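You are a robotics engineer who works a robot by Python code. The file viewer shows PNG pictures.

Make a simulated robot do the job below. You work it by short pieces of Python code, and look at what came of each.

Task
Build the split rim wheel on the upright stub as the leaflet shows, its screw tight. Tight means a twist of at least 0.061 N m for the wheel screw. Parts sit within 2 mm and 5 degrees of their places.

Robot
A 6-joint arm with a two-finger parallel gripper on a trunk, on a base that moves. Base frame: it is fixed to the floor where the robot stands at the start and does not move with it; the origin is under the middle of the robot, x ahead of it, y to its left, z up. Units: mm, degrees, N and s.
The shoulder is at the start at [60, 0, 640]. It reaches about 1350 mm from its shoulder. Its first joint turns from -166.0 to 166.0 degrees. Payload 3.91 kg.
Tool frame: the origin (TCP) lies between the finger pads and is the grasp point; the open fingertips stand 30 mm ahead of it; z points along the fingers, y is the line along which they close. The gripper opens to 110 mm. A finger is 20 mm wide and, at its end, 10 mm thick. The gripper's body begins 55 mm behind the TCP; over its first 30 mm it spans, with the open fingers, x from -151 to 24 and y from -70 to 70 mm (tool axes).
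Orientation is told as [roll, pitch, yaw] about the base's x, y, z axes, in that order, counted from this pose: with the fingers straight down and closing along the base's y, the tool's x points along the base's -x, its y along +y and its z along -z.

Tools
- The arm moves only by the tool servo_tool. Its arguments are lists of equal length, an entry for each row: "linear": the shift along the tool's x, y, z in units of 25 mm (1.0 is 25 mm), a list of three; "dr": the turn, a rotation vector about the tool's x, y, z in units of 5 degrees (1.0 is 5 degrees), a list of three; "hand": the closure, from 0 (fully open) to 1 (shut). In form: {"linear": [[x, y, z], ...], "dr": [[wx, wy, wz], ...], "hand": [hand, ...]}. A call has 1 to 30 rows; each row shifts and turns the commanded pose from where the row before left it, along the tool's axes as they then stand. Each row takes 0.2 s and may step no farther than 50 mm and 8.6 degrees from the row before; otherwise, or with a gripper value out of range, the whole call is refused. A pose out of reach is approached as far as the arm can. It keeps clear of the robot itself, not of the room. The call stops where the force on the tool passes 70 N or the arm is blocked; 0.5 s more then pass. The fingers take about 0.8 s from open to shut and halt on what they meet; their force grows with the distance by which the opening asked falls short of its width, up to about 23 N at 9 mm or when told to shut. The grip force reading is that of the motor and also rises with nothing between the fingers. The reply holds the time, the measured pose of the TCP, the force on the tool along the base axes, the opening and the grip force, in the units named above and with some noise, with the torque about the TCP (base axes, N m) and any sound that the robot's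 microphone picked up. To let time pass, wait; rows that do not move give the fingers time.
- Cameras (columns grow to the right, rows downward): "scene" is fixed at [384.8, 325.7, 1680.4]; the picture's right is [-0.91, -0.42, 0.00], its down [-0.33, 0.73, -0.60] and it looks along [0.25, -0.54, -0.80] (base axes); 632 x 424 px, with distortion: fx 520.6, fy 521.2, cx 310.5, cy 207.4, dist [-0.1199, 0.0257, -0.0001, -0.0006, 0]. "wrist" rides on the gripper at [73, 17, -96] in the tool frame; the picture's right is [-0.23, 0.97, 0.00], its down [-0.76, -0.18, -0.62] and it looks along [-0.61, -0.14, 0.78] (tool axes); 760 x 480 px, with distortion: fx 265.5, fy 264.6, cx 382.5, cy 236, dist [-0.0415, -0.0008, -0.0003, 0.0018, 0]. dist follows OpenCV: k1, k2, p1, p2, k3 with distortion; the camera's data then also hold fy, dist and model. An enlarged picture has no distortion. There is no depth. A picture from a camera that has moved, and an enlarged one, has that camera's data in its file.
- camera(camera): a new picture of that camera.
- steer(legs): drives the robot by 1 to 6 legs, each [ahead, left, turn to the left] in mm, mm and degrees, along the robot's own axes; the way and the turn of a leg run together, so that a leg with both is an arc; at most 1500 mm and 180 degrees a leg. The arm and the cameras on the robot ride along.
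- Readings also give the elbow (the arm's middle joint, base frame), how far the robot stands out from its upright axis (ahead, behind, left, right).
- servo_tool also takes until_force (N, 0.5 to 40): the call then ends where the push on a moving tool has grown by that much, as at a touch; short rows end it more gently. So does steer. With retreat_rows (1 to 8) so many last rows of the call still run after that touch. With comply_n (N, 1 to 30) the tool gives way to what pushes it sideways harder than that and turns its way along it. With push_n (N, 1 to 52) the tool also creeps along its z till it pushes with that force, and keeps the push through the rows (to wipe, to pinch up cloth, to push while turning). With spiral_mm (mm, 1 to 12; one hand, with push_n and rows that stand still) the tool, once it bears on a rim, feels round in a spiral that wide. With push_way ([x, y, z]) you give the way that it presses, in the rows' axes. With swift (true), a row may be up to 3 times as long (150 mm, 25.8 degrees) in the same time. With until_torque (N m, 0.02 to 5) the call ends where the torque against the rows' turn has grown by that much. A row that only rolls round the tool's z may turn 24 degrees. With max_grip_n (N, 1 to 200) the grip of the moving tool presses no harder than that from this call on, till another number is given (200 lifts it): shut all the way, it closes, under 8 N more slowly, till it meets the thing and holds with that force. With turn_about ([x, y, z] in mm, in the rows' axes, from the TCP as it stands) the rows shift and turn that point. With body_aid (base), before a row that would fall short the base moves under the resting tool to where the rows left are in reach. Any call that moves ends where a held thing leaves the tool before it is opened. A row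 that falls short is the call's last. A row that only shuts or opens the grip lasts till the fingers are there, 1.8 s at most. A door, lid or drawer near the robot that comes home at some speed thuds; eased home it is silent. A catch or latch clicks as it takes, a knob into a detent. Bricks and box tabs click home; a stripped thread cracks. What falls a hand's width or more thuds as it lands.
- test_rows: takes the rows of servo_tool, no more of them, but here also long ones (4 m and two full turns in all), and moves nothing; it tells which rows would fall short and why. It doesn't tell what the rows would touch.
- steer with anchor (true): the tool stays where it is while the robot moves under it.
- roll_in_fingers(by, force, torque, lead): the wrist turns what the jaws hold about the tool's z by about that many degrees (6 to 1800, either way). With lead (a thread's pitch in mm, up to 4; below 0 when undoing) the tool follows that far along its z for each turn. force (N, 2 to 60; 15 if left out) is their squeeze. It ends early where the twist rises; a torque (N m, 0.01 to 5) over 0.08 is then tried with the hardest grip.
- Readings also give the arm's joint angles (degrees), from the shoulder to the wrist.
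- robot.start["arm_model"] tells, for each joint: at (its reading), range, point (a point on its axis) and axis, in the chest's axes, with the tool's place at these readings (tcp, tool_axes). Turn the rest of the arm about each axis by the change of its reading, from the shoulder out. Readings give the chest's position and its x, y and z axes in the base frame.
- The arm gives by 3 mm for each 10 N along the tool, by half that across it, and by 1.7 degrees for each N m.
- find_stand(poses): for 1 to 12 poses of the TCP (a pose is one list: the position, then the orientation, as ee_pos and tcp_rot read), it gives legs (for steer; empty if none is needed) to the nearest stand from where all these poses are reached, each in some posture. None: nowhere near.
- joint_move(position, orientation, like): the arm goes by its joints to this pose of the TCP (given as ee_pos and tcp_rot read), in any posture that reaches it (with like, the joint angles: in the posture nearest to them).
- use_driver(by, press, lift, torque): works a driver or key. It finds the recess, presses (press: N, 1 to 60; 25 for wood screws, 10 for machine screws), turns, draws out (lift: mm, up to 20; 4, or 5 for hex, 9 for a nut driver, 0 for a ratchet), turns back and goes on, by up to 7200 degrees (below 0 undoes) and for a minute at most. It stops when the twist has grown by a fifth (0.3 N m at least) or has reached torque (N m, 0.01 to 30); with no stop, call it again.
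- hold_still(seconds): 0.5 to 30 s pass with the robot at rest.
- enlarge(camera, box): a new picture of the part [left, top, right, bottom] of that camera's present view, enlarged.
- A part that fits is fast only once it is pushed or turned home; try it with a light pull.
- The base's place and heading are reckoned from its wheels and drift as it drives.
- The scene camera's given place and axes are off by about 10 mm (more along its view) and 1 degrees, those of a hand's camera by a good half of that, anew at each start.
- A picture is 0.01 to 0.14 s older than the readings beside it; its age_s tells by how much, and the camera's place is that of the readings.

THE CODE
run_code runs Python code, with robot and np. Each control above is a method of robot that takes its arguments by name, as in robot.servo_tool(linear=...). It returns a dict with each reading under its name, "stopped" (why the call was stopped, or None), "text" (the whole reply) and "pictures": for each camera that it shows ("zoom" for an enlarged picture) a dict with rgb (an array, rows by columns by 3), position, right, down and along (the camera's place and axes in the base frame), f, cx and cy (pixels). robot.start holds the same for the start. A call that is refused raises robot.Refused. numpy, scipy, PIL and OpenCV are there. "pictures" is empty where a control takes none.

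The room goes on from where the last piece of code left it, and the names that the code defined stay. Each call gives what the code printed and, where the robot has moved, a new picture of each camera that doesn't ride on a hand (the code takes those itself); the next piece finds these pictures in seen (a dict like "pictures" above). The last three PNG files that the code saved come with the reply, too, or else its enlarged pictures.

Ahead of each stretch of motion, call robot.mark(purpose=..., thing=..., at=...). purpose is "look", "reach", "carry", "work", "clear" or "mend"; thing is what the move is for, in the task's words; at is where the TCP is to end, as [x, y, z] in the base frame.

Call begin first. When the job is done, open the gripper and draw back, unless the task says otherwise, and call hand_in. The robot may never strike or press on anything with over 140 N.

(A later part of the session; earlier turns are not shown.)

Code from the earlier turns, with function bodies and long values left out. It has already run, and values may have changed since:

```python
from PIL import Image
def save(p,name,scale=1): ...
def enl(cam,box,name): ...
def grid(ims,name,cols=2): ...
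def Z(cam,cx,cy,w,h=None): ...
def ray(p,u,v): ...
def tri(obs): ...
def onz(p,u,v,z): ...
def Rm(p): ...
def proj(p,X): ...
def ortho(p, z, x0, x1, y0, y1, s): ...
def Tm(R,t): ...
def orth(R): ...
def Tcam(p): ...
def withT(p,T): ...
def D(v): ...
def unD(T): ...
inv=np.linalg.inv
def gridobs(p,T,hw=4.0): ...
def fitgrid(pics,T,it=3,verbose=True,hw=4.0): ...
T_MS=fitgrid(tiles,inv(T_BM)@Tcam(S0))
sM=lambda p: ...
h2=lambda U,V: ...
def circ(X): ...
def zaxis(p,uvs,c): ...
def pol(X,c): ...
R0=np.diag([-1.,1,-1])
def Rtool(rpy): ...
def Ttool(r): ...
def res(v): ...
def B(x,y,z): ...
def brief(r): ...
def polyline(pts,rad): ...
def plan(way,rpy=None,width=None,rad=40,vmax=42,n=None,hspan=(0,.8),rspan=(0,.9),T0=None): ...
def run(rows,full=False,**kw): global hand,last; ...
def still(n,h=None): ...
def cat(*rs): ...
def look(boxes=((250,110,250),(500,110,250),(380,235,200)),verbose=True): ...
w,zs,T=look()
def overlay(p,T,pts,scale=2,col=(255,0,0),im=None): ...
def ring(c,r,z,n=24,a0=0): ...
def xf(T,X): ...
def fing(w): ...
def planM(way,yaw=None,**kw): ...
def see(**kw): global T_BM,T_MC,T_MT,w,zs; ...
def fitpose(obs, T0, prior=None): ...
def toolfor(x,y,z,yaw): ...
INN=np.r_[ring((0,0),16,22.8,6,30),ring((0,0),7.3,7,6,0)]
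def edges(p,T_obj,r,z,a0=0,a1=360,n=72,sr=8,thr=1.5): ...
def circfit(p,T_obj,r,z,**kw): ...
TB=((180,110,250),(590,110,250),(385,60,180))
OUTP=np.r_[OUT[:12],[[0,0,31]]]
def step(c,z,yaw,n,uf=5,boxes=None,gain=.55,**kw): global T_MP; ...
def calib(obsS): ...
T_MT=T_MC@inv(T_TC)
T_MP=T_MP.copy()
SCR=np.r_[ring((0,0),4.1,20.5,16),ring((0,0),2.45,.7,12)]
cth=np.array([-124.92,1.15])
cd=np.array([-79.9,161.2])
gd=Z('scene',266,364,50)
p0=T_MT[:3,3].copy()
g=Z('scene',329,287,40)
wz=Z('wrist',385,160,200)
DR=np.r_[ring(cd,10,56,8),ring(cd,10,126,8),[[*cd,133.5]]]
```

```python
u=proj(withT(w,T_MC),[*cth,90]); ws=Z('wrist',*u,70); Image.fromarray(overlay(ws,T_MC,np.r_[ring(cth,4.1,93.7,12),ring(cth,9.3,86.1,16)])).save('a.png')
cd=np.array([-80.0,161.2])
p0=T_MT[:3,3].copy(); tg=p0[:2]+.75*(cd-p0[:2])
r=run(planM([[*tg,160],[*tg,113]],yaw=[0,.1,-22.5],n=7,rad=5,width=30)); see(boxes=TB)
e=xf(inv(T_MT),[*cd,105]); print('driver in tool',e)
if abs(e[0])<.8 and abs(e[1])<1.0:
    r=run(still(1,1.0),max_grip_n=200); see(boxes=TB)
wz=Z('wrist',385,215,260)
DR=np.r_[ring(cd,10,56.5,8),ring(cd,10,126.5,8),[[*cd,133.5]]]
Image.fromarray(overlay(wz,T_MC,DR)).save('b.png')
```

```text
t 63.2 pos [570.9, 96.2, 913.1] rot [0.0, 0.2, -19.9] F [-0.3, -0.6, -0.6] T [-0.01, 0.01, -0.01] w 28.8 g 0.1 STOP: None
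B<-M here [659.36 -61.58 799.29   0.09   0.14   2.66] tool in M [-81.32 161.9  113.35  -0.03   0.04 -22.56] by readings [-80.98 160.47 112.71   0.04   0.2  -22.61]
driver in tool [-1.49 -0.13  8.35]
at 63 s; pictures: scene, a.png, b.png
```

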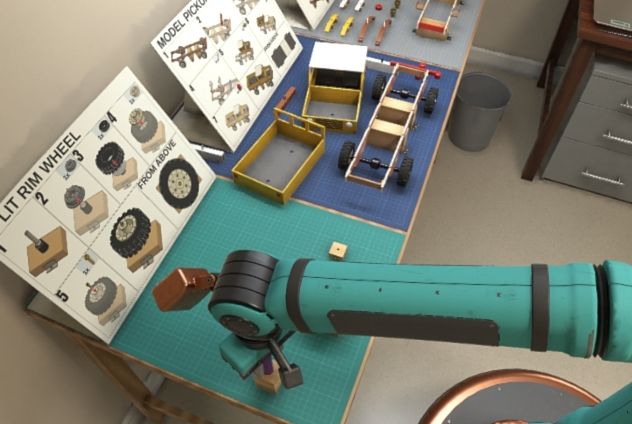

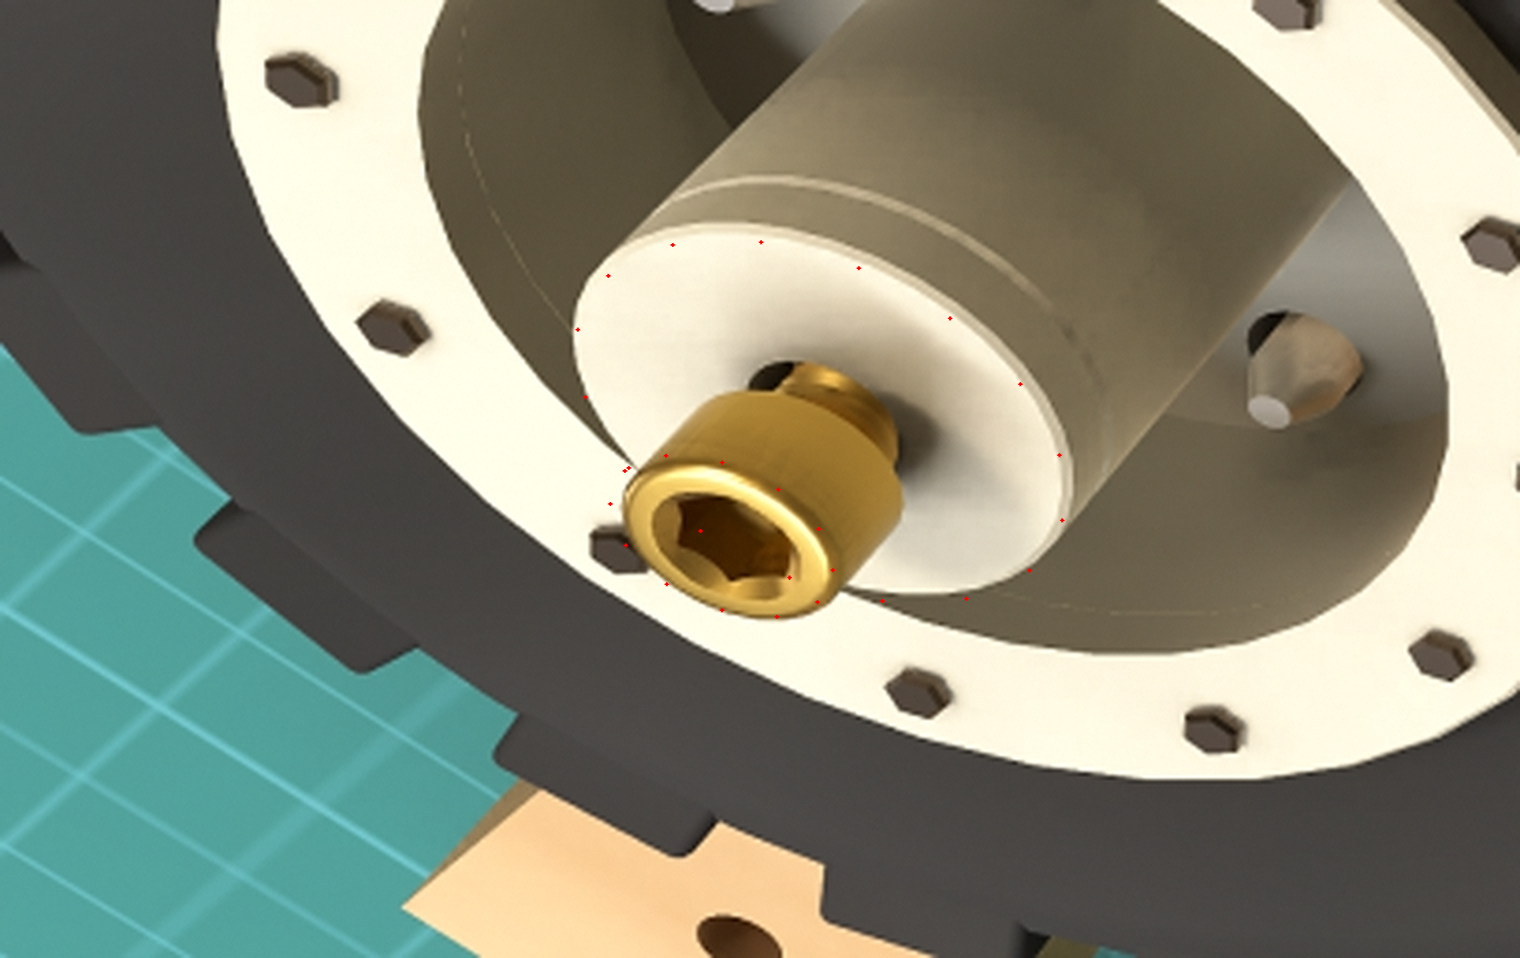

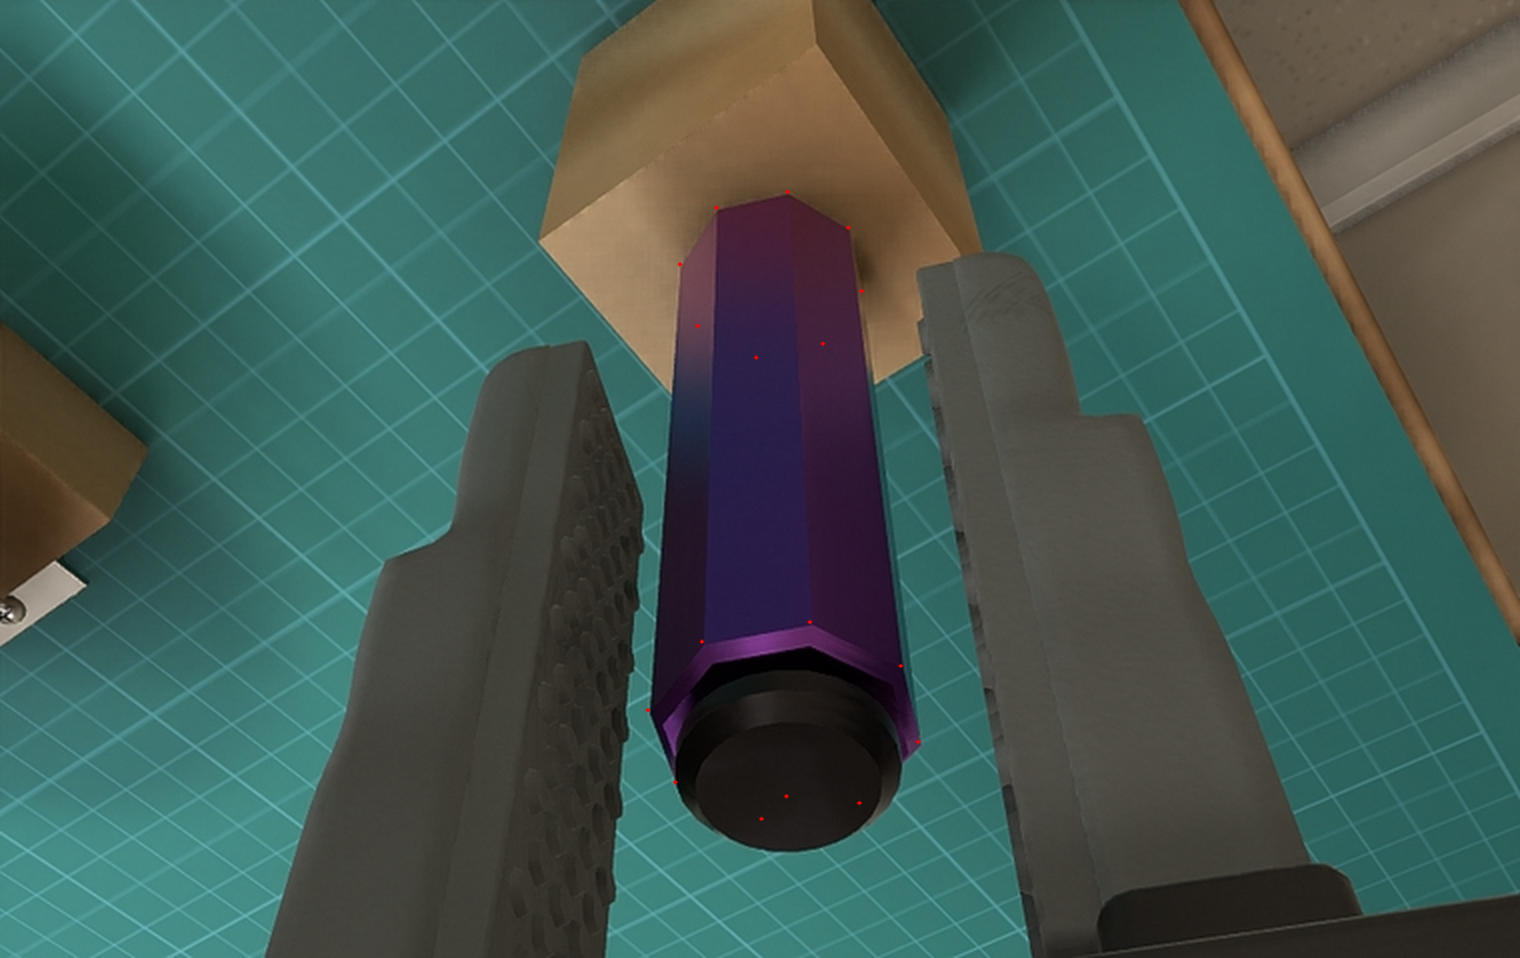

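```python
r=run(dict(linear=[[-1.2/25,-.1/25,0]],dr=[[0,0,0]],hand=[1-23/110])); see(boxes=TB)
e=xf(inv(T_MT),[*cd,105]); print('driver in tool',e,xf(inv(T_MT),[*cd,5]))
if abs(e[0])<.75 and abs(e[1])<1.0:
    r=run(still(1,1.0)); see(boxes=TB); print(xf(inv(T_MT),[*cd,105]),xf(inv(T_MT),[*cd,5]))
wz=Z('wrist',385,215,260)
Image.fromarray(overlay(wz,T_MC,DR)).save('a.png')
```

```text
t 64.1 pos [573.7, 97.4, 912.7] rot [0.0, 0.2, -19.9] F [-1.1, -0.4, 0.6] T [-0.01, 0.01, 0.03] w 22.9 g 0.0 STOP: None
B<-M here [660.4  -60.59 799.69   0.11   0.07   2.66] tool in M [-79.4  162.06 112.61  -0.05   0.11 -22.56] by readings [-78.46 162.96 112.95   0.04   0.2  -22.61]
driver in tool [ 0.21 -1.02  7.61] [  0.05  -0.89 107.61]
at 64 s; pictures: scene, a.png
```

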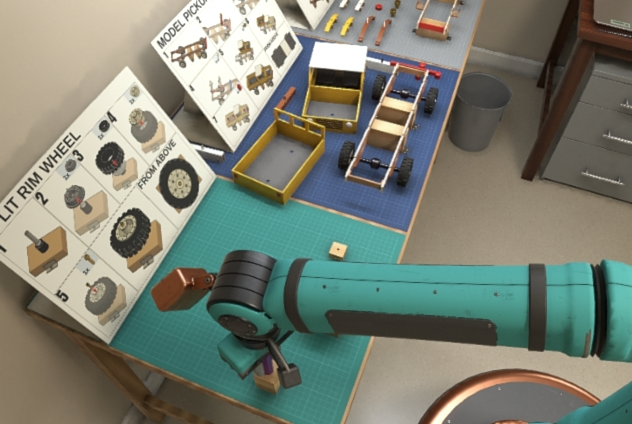

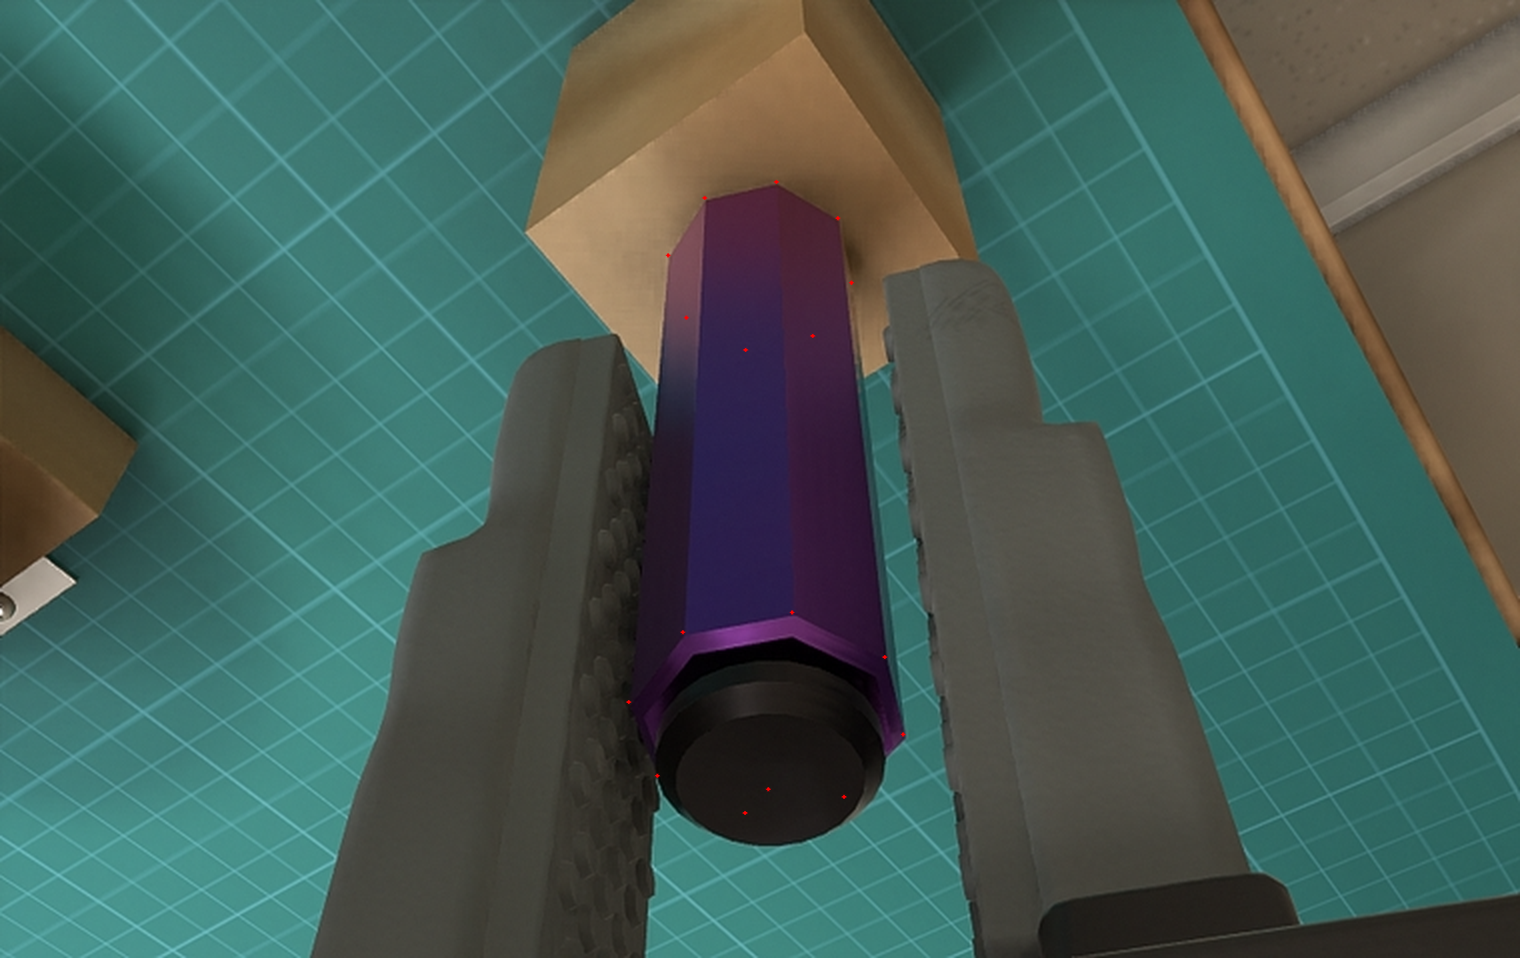

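```python
r=run(still(1,1.0)); see(boxes=TB); print(xf(inv(T_MT),[*cd,105]),xf(inv(T_MT),[*cd,5]))
wz=Z('wrist',385,215,260); T_MT_dgrasp=T_MT.copy()
Image.fromarray(overlay(wz,T_MC,DR)).save('a.png')
```

```text
t 64.7 pos [573.7, 97.1, 912.5] rot [0.0, 0.3, -19.9] F [0.9, 0.2, 0.2] T [0.01, 0.02, 0.0] w 17.8 g 23.3 STOP: None
B<-M here [660.36 -60.44 799.57   0.14   0.11   2.66] tool in M [-79.47 161.67 112.39  -0.06   0.16 -22.56] by readings [-79.41 161.76 112.41   0.06   0.3  -22.61]
[ 0.29 -0.62  7.39] [  0.04  -0.47 107.39]
at 65 s; pictures: scene, a.png
```

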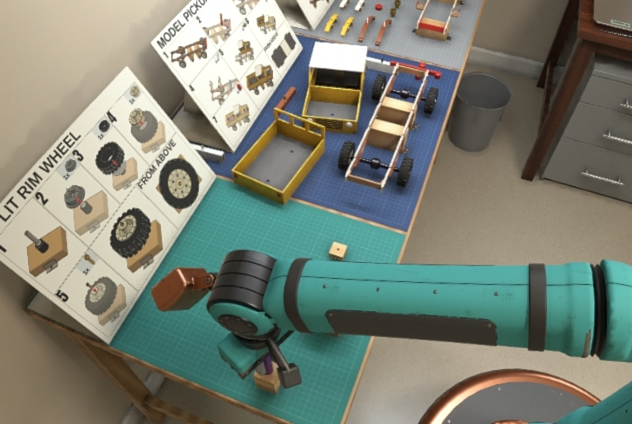

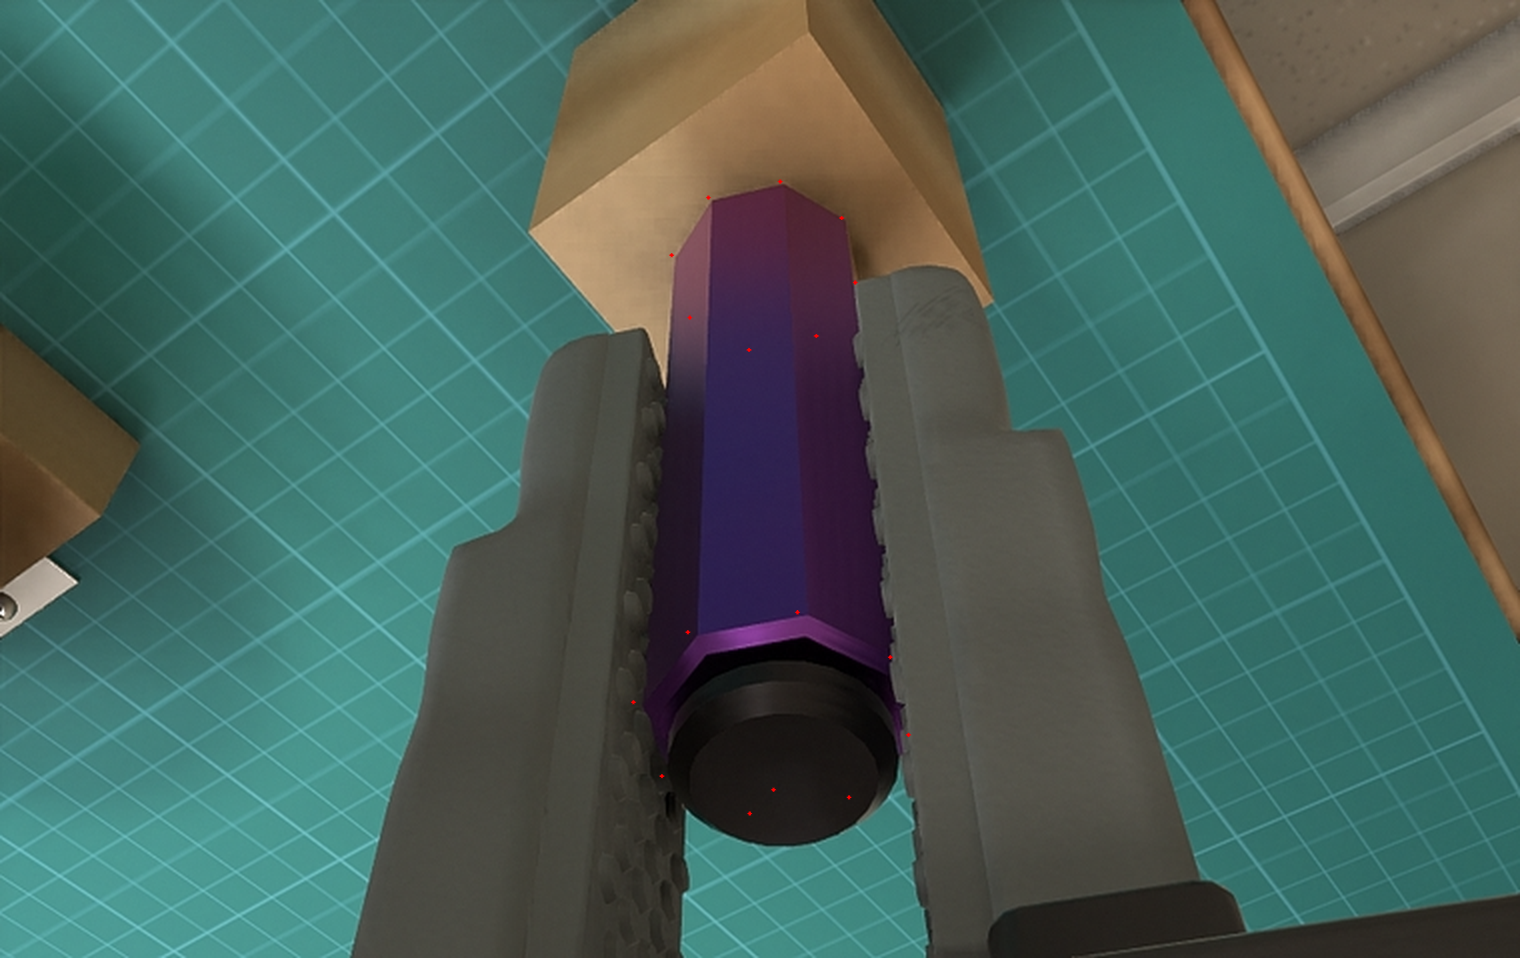

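```python
p0=T_MT[:3,3].copy()
robot.mark(purpose='carry',thing='hex driver',at=B(*cth,208).tolist())
r=run(planM([[p0[0]-.3,p0[1]-.3,238],[*cth,234],[*cth,213]],yaw=-22.5,rad=[(60,70),(60,19)],n=12))
see(boxes=TB)
wz=Z('wrist',385,150,130)
ax=xf(T_MT,[[0,0,z] for z in (56,90,95,100,105,110)])
Image.fromarray(overlay(wz,T_MC,np.r_[ax,ring(cth,4.1,93.5,12)])).save('a.png')
g=Z('scene',329,278,50); Image.fromarray(overlay(g,T_MS,np.r_[ax,ring(cth,4.1,93.5,12)])).save('b.png')
u=proj(withT(w,T_MC),[*cd,55.5]); wh=withT(Z('wrist',*u,90),T_MC); save(wh,'c.png',2)
```

```text
t 67.5 pos [532.5, -67.1, 1014.6] rot [-0.1, 0.3, -19.9] F [-0.2, 0.0, -1.2] T [-0.03, 0.01, 0.01] w 17.7 g 22.9 STOP: None
B<-M here [658.09 -61.72 799.11  -0.03   0.12   2.66] tool in M [-126.15    0.35  215.23    0.01    0.2   -22.56] by readings [-128.39   -0.4   214.49   -0.04    0.32  -22.61]
at 68 s; pictures: scene, a.png, b.png, c.png
```

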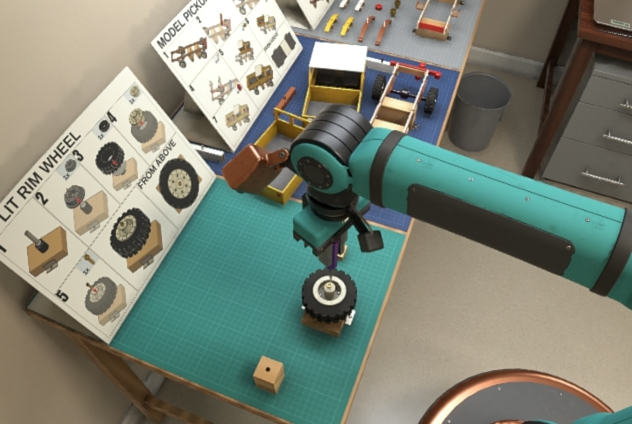

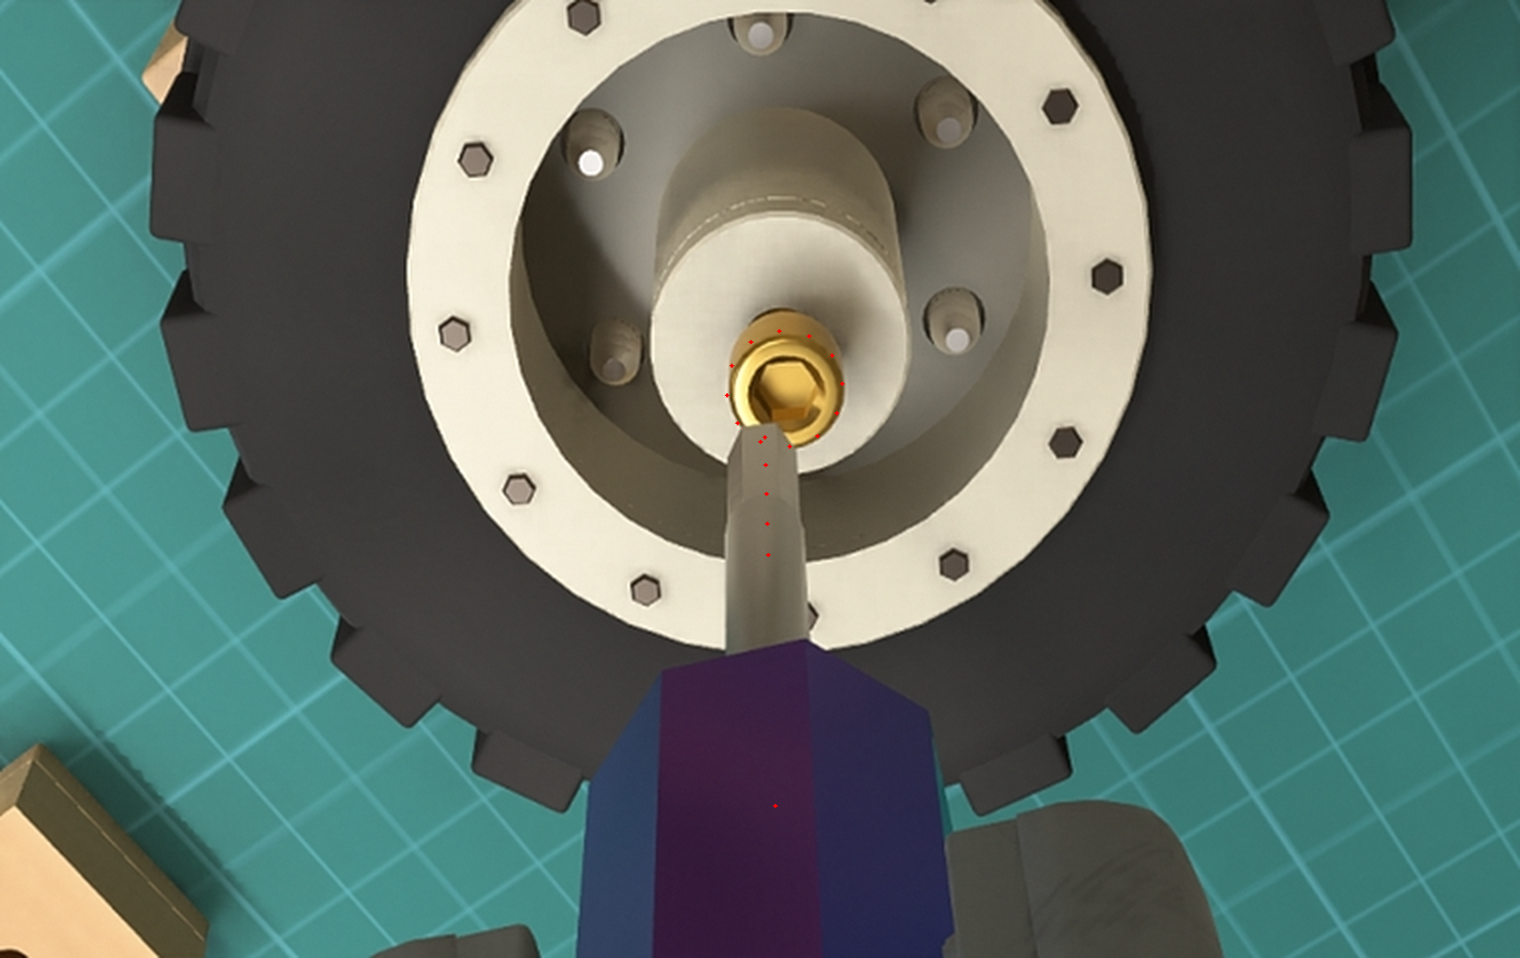

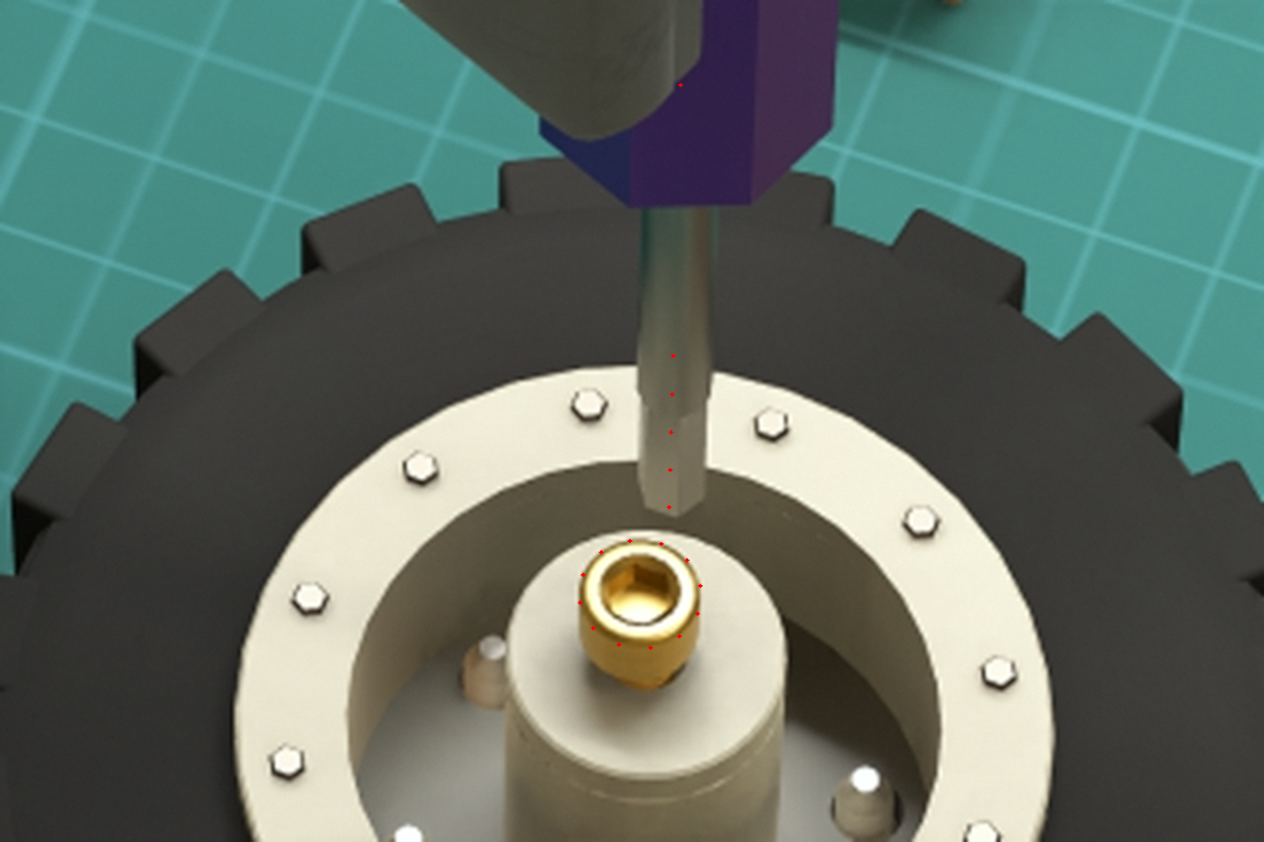

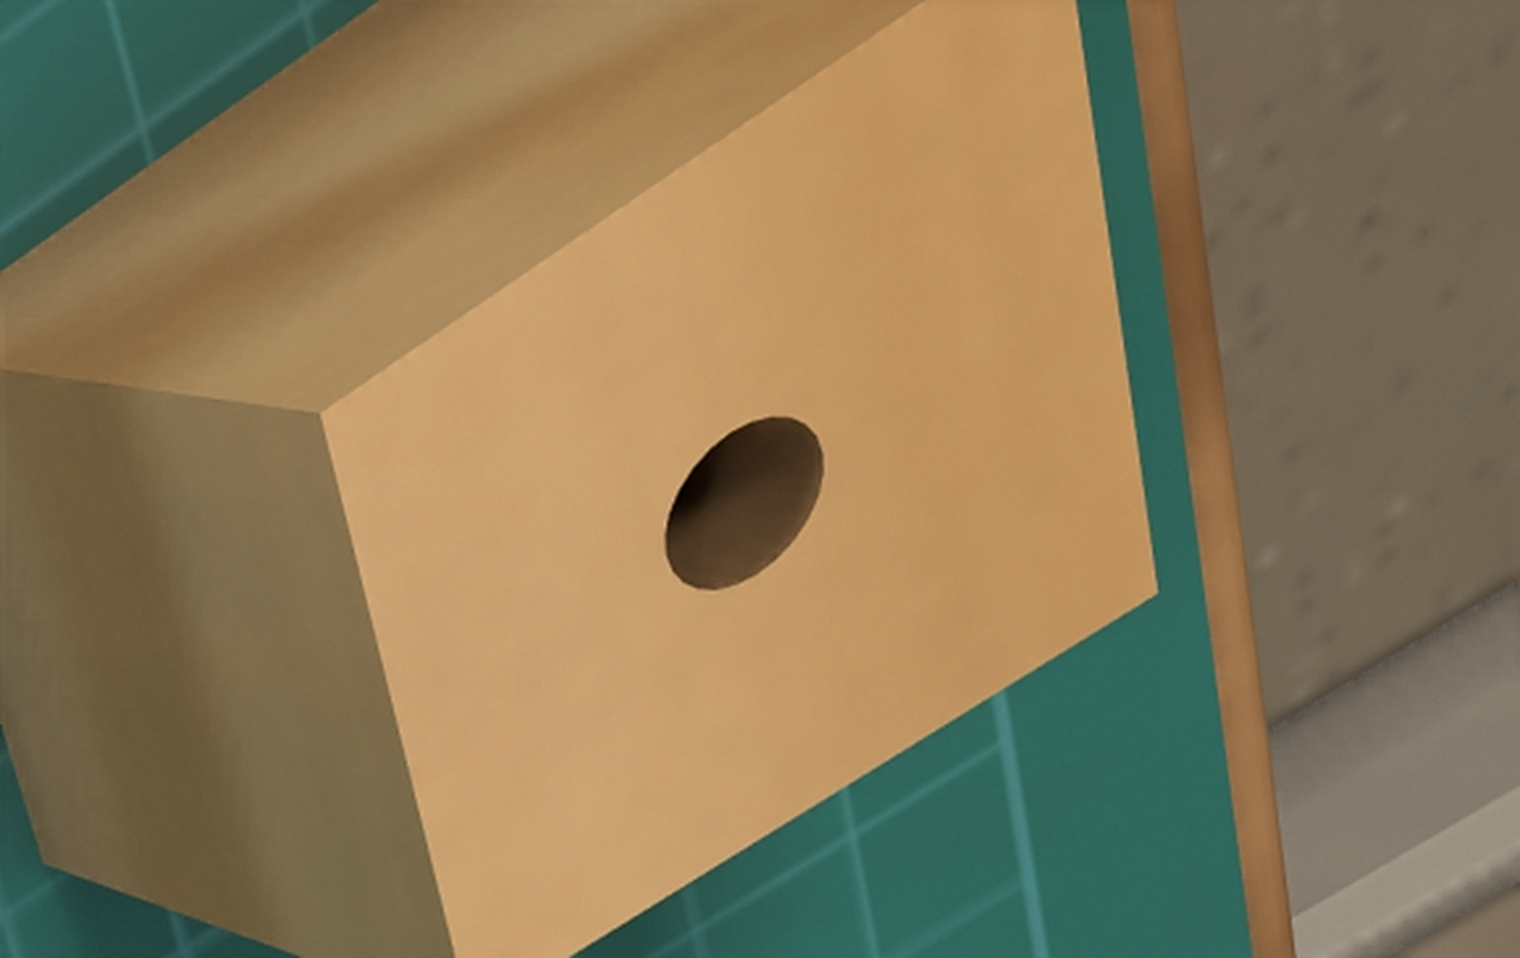

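```python
q=withT(wz,T_MC)
tip,e1=tri([(q,*h2(762,452)),(sM(g),*h2(671,487))]); head,e2=tri([(q,*h2(787,394)),(sM(g),*h2(640,589))])
hub,e3=tri([(q,*h2(781,344)),(sM(g),*h2(647,651))])
print(tip,e1,xf(inv(T_MT),tip),'head',head,e2,'hub',hub,e3)
gh=Z('scene',268,372,50); print('stand hole',circfit(sM(gh),D(np.array([*cd,0,0,0,0])),3.3,55.5,sr=8),circfit(wh,D(np.array([*cd,0,0,0,0])),3.3,55.5,sr=10))
T_MP=T_MT@Tm(R0,[0,0,0]); T_MP[:3,3]=tip; T_TP=inv(T_MT)@T_MP
r=step(head[:2],head[2]+5,-22.5,3,gain=.8,uf=None)
```

```text
[-126.54    0.22  107.58] [0.04, 0.04] [ -0.06  -0.22 107.65] head [-124.94    1.37   94.65] [0.08, 0.08] hub [-125.7     1.55   86.71] [0.01, 0.01]
stand hole (array([-79.83, 160.98,  55.5 ]), np.float64(3.87), 72, 0.016) (array([-79.49, 161.44,  55.5 ]), np.float64(3.91), 72, 0.014)
t 68.5 pos [535.8, -65.8, 1005.4] rot [0.3, 0.1, -19.8] F [-0.9, 0.4, -0.6] T [-0.02, 0.0, -0.03] w 17.7 g 23.3 STOP: None
B<-M here [658.51 -60.37 798.85   0.09   0.21   2.76] tool in M [-123.58    0.84  206.1     0.26   -0.19  -22.56] by readings [-122.79    1.5   206.03    0.32    0.04  -22.51]
PART [-123.17    1.03   98.45    0.26   -0.19  -22.56]
at 68 s; pictures: scene, 319_zoom.png, 320_zoom.png, 321_zoom.png
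```

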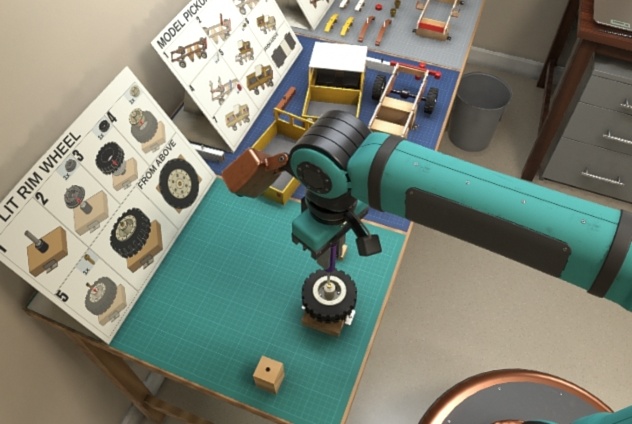

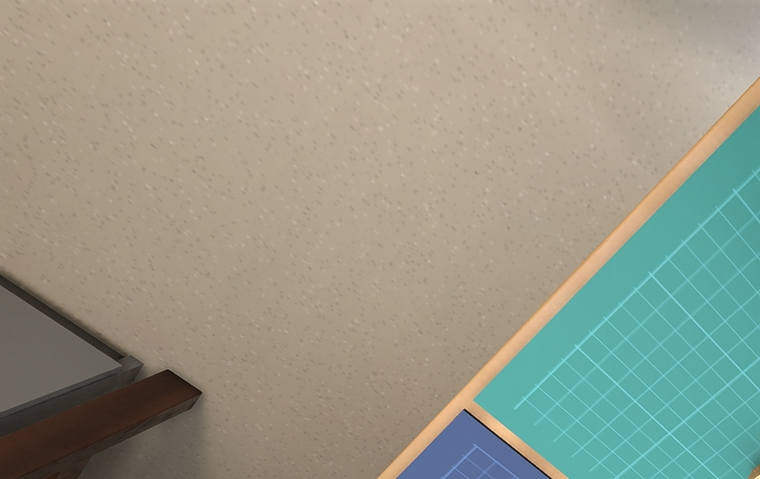

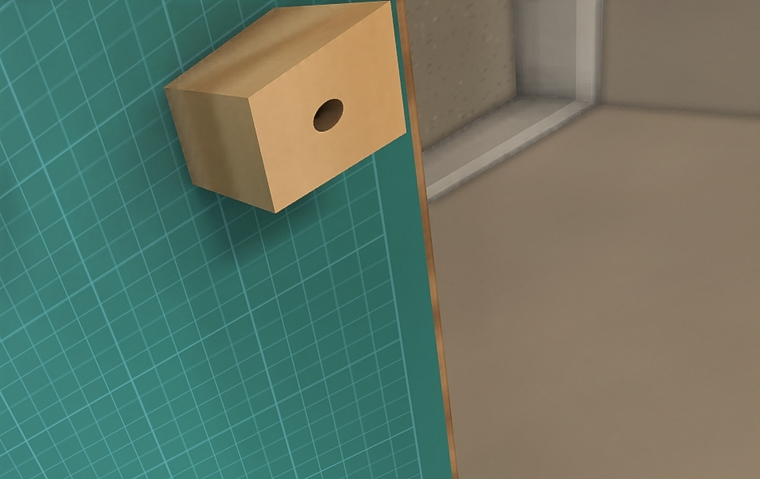

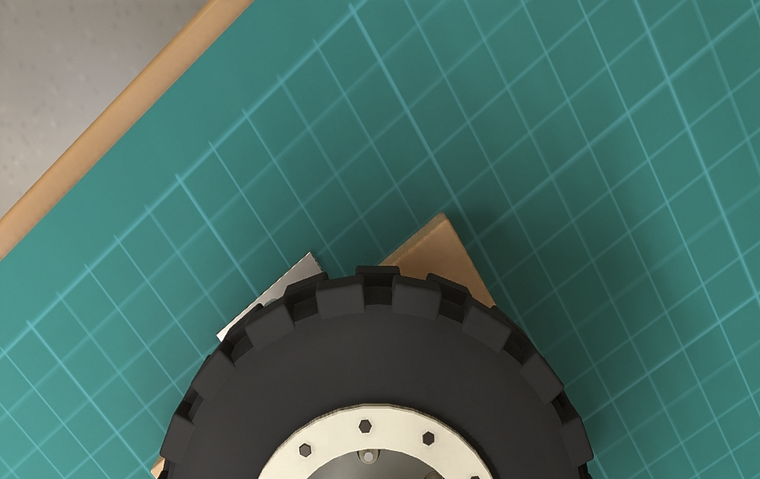

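```python
TB=((220,215,230),(530,150,250),(385,60,180))
see(boxes=TB); print(unD(T_MT@T_TP))
r=step(head[:2],head[2]+4.6,-22.5,2,gain=.7,uf=None)
err=T_MP[:3,3]-head; print(err)
if np.hypot(*err[:2])<1.3 and 3<err[2]<8:
    robot.mark(purpose='work',thing='wheel screw',at=B(*cth,196).tolist())
    r=robot.use_driver(by=2400,press=10,lift=5,torque=0.14); last=r; print(r['text'])
    w_=robot.camera(camera='wrist')['pictures']['wrist']
wz=Z('wrist',385,150,130); save(wz,'a.png',2)
g=Z('scene',329,283,50); save(g,'b.png',2)
```

```text
B<-M here [658.52 -60.4  798.9    0.09   0.19   2.76] tool in M [-123.5     0.87  206.1     0.26   -0.16  -22.56] by readings [-123.58    0.84  206.1     0.32    0.04  -22.51]
[-123.14    1.05   98.45    0.26   -0.16  -22.56]
t 69.1 pos [534.6, -64.8, 1006.6] rot [0.3, 0.1, -19.8] F [0.2, -1.1, -0.7] T [-0.02, -0.04, -0.02] w 17.7 g 22.9 STOP: None
B<-M here [658.34 -60.2  799.79   0.11   0.21   2.76] tool in M [-124.56    1.77  206.37    0.25   -0.18  -22.56] by readings [-124.65    1.92  207.3     0.32    0.04  -22.51]
PART [-124.15    1.93   98.72    0.25   -0.18  -22.56]
[0.78 0.57 4.08]
t: 130.9
ee_pos: [535.1, -65.1, 1006.1]
tcp_rot: [0.0, 0.1, -138.5]
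contact_force: [-0.4, 0.4, -1.3]
torque: [-0.02, -0.02, 0.02]
grip_width: 17.7
grasp_force: 22.9
joint angles: [7.9, -11.4, 0.0, 108.1, 0.1, 83.2, 130.6]
elbow: [-12.2, 8.4, 1230.3]
robot x, y, heading: [0.4, 2.3, -0.1]
stands out: [628.0, 305.0, 305.0, 305.0]
chest position: [62.2, -0.3, 638.9]
chest axes: [[1.0, 0.0, -0.0021], [0.0, 1.0, 0.0002], [0.0021, -0.0002, 1.0]]
turned: 757.0
at 131 s; pictures: scene, a.png, b.png
```

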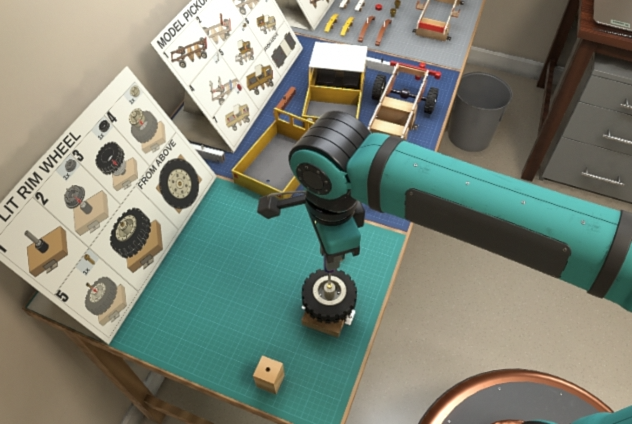

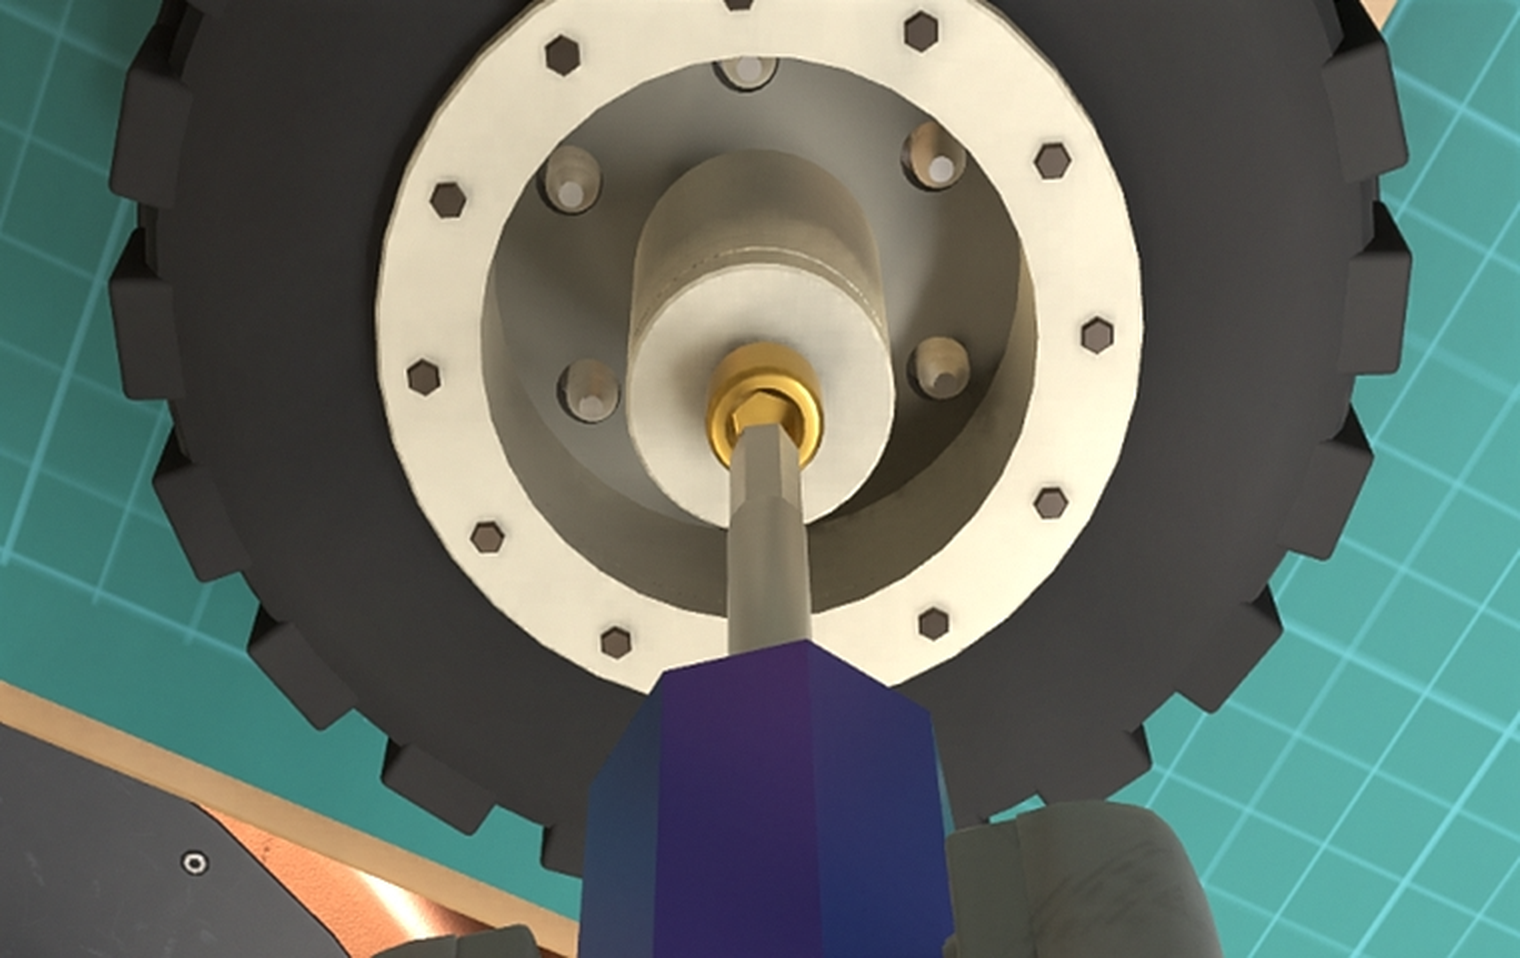

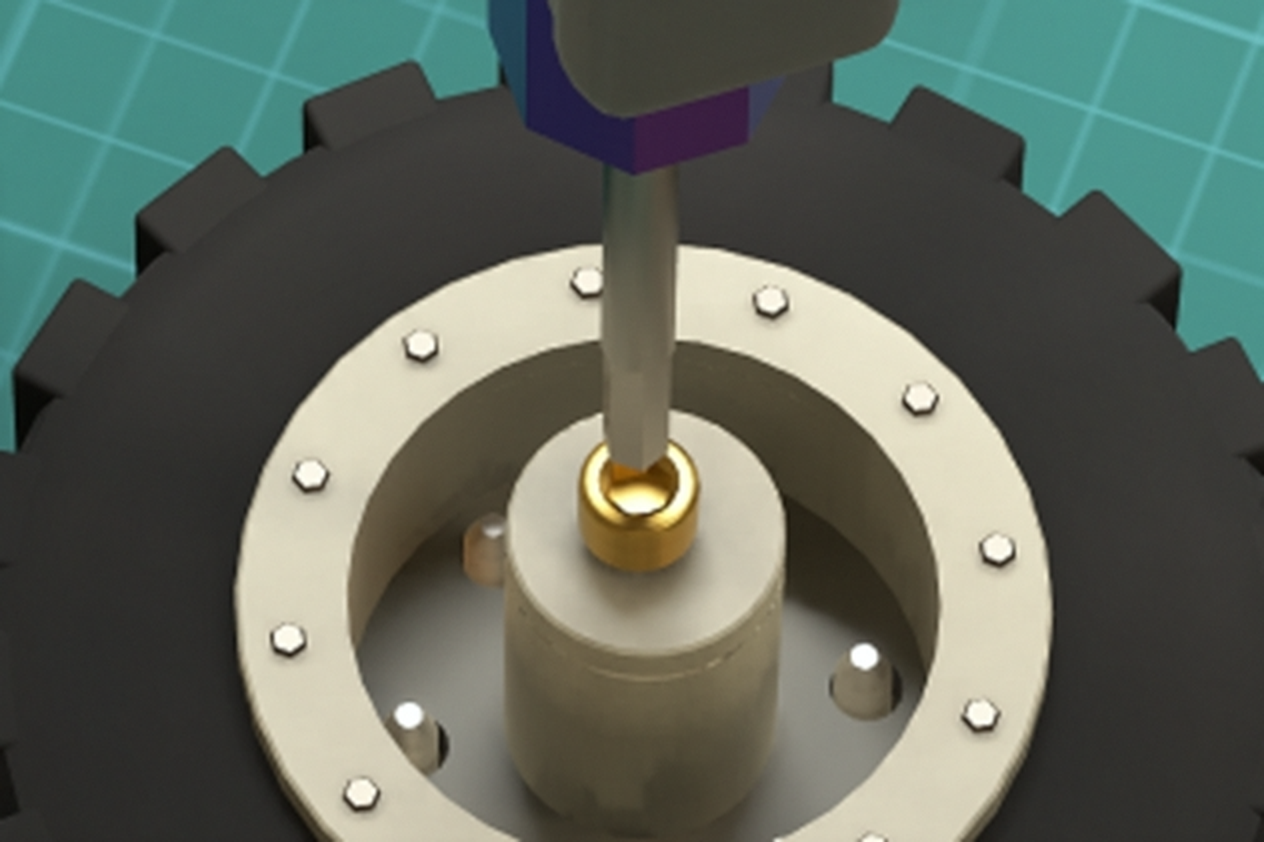

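```python
see(boxes=TB); T_MP=T_MT@T_TP; print('tip',unD(T_MP))
q=withT(wz,T_MC)
head2,e2=tri([(q,*h2(765,424)),(sM(g),*h2(640,483))]); print(head2,e2)
uvo=[h2(*a) for a in [(562,55),(448,200),(424,378),(487,537),(616,642),(933,623),(1050,502),(1097,334),(1052,160),(921,32)]]
uvs=[h2(*a) for a in [(421,344),(310,474),(288,638),(361,793),(980,714),(997,548),(919,397),(770,299)]]
To2=fitpose([(q,OUTP,uvo),(sM(g),OUTP,uvs)],D(np.array([*cth,55,0,0,0,29.2]))); print('outer',unD(To2))
Ti=fitpose([(q,INN[:6],[h2(*a) for a in [(749,67),(570,193),(941,167),(944,383),(589,408)]]),(sM(g),INN[:6],[h2(*a) for a in [(408,715),(864,656),(491,527)]])],D(np.array([*cth,40.4,0,0,-.7]))); print('inner',unD(Ti))
```

```text
B<-M here [659.65 -60.53 800.59   0.04  -0.19   2.72] tool in M [-123.94    1.48  205.93   -0.13    0.08 -141.22] by readings [-124.07    1.45  205.87    0.12    0.04 -141.21]
tip [-124.34    1.66   98.28   -0.13    0.08 -141.22]
[-124.89    1.06   91.33] [0.05, 0.05]
 fit rms px 0.24
outer [-125.4     1.17   55.02   -0.04   -0.07   -0.81]
 fit rms px 0.37
inner [-125.57    1.48   39.93    1.07    1.24   -0.95]
at 131 s; pictures: 338_zoom.png, 339_zoom.png, 340_zoom.png
```

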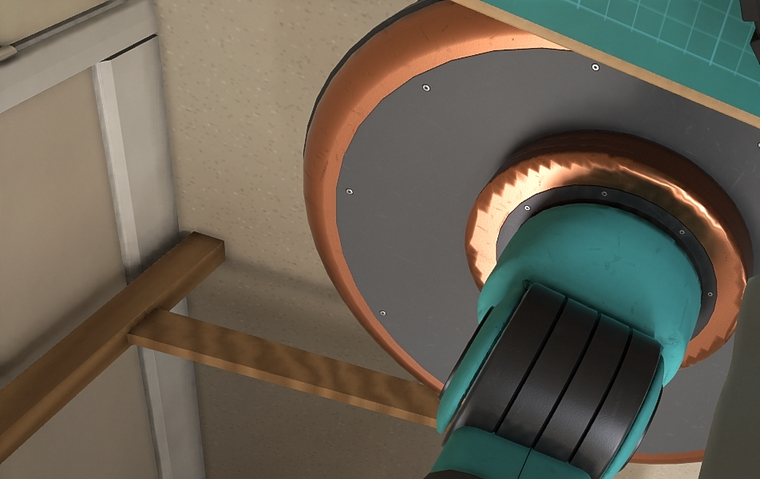

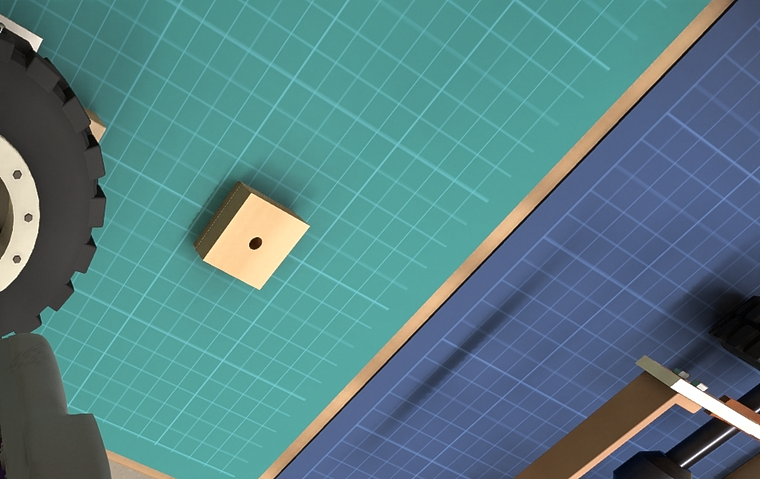

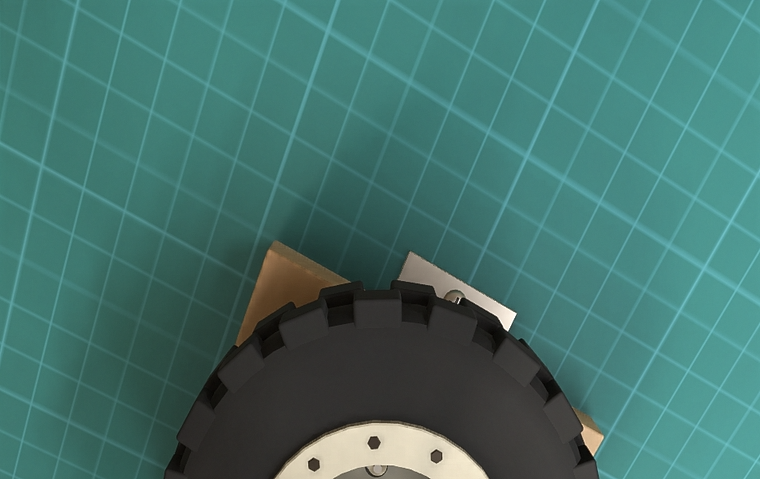

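```python
robot.mark(purpose='work',thing='wheel screw',at=B(*cth,196).tolist())
r=robot.use_driver(by=900,press=10,lift=5,torque=0.14); last=r; print(r['text'])
wz=Z('wrist',385,150,130); save(wz,'a.png',2)
g=Z('scene',329,283,50); save(g,'b.png',2)
```

```text
t: 162.7
ee_pos: [535.0, -65.2, 995.5]
tcp_rot: [-0.1, 0.0, -70.6]
contact_force: [0.6, -0.7, 1.0]
torque: [-0.04, -0.12, -0.01]
grip_width: 17.7
grasp_force: 23.1
joint angles: [7.8, -11.4, 0.0, 109.2, -0.1, 82.2, 62.8]
elbow: [-12.2, 8.4, 1230.3]
robot x, y, heading: [0.4, 2.3, -0.1]
stands out: [655.0, 305.0, 305.0, 305.0]
chest position: [62.2, -0.3, 639.0]
chest axes: [[1.0, 0.0, -0.0021], [0.0, 1.0, 0.0002], [0.0021, -0.0002, 1.0]]
turned: 635.0
stopped: the twist has grown
at 163 s; pictures: scene, a.png, b.png
```

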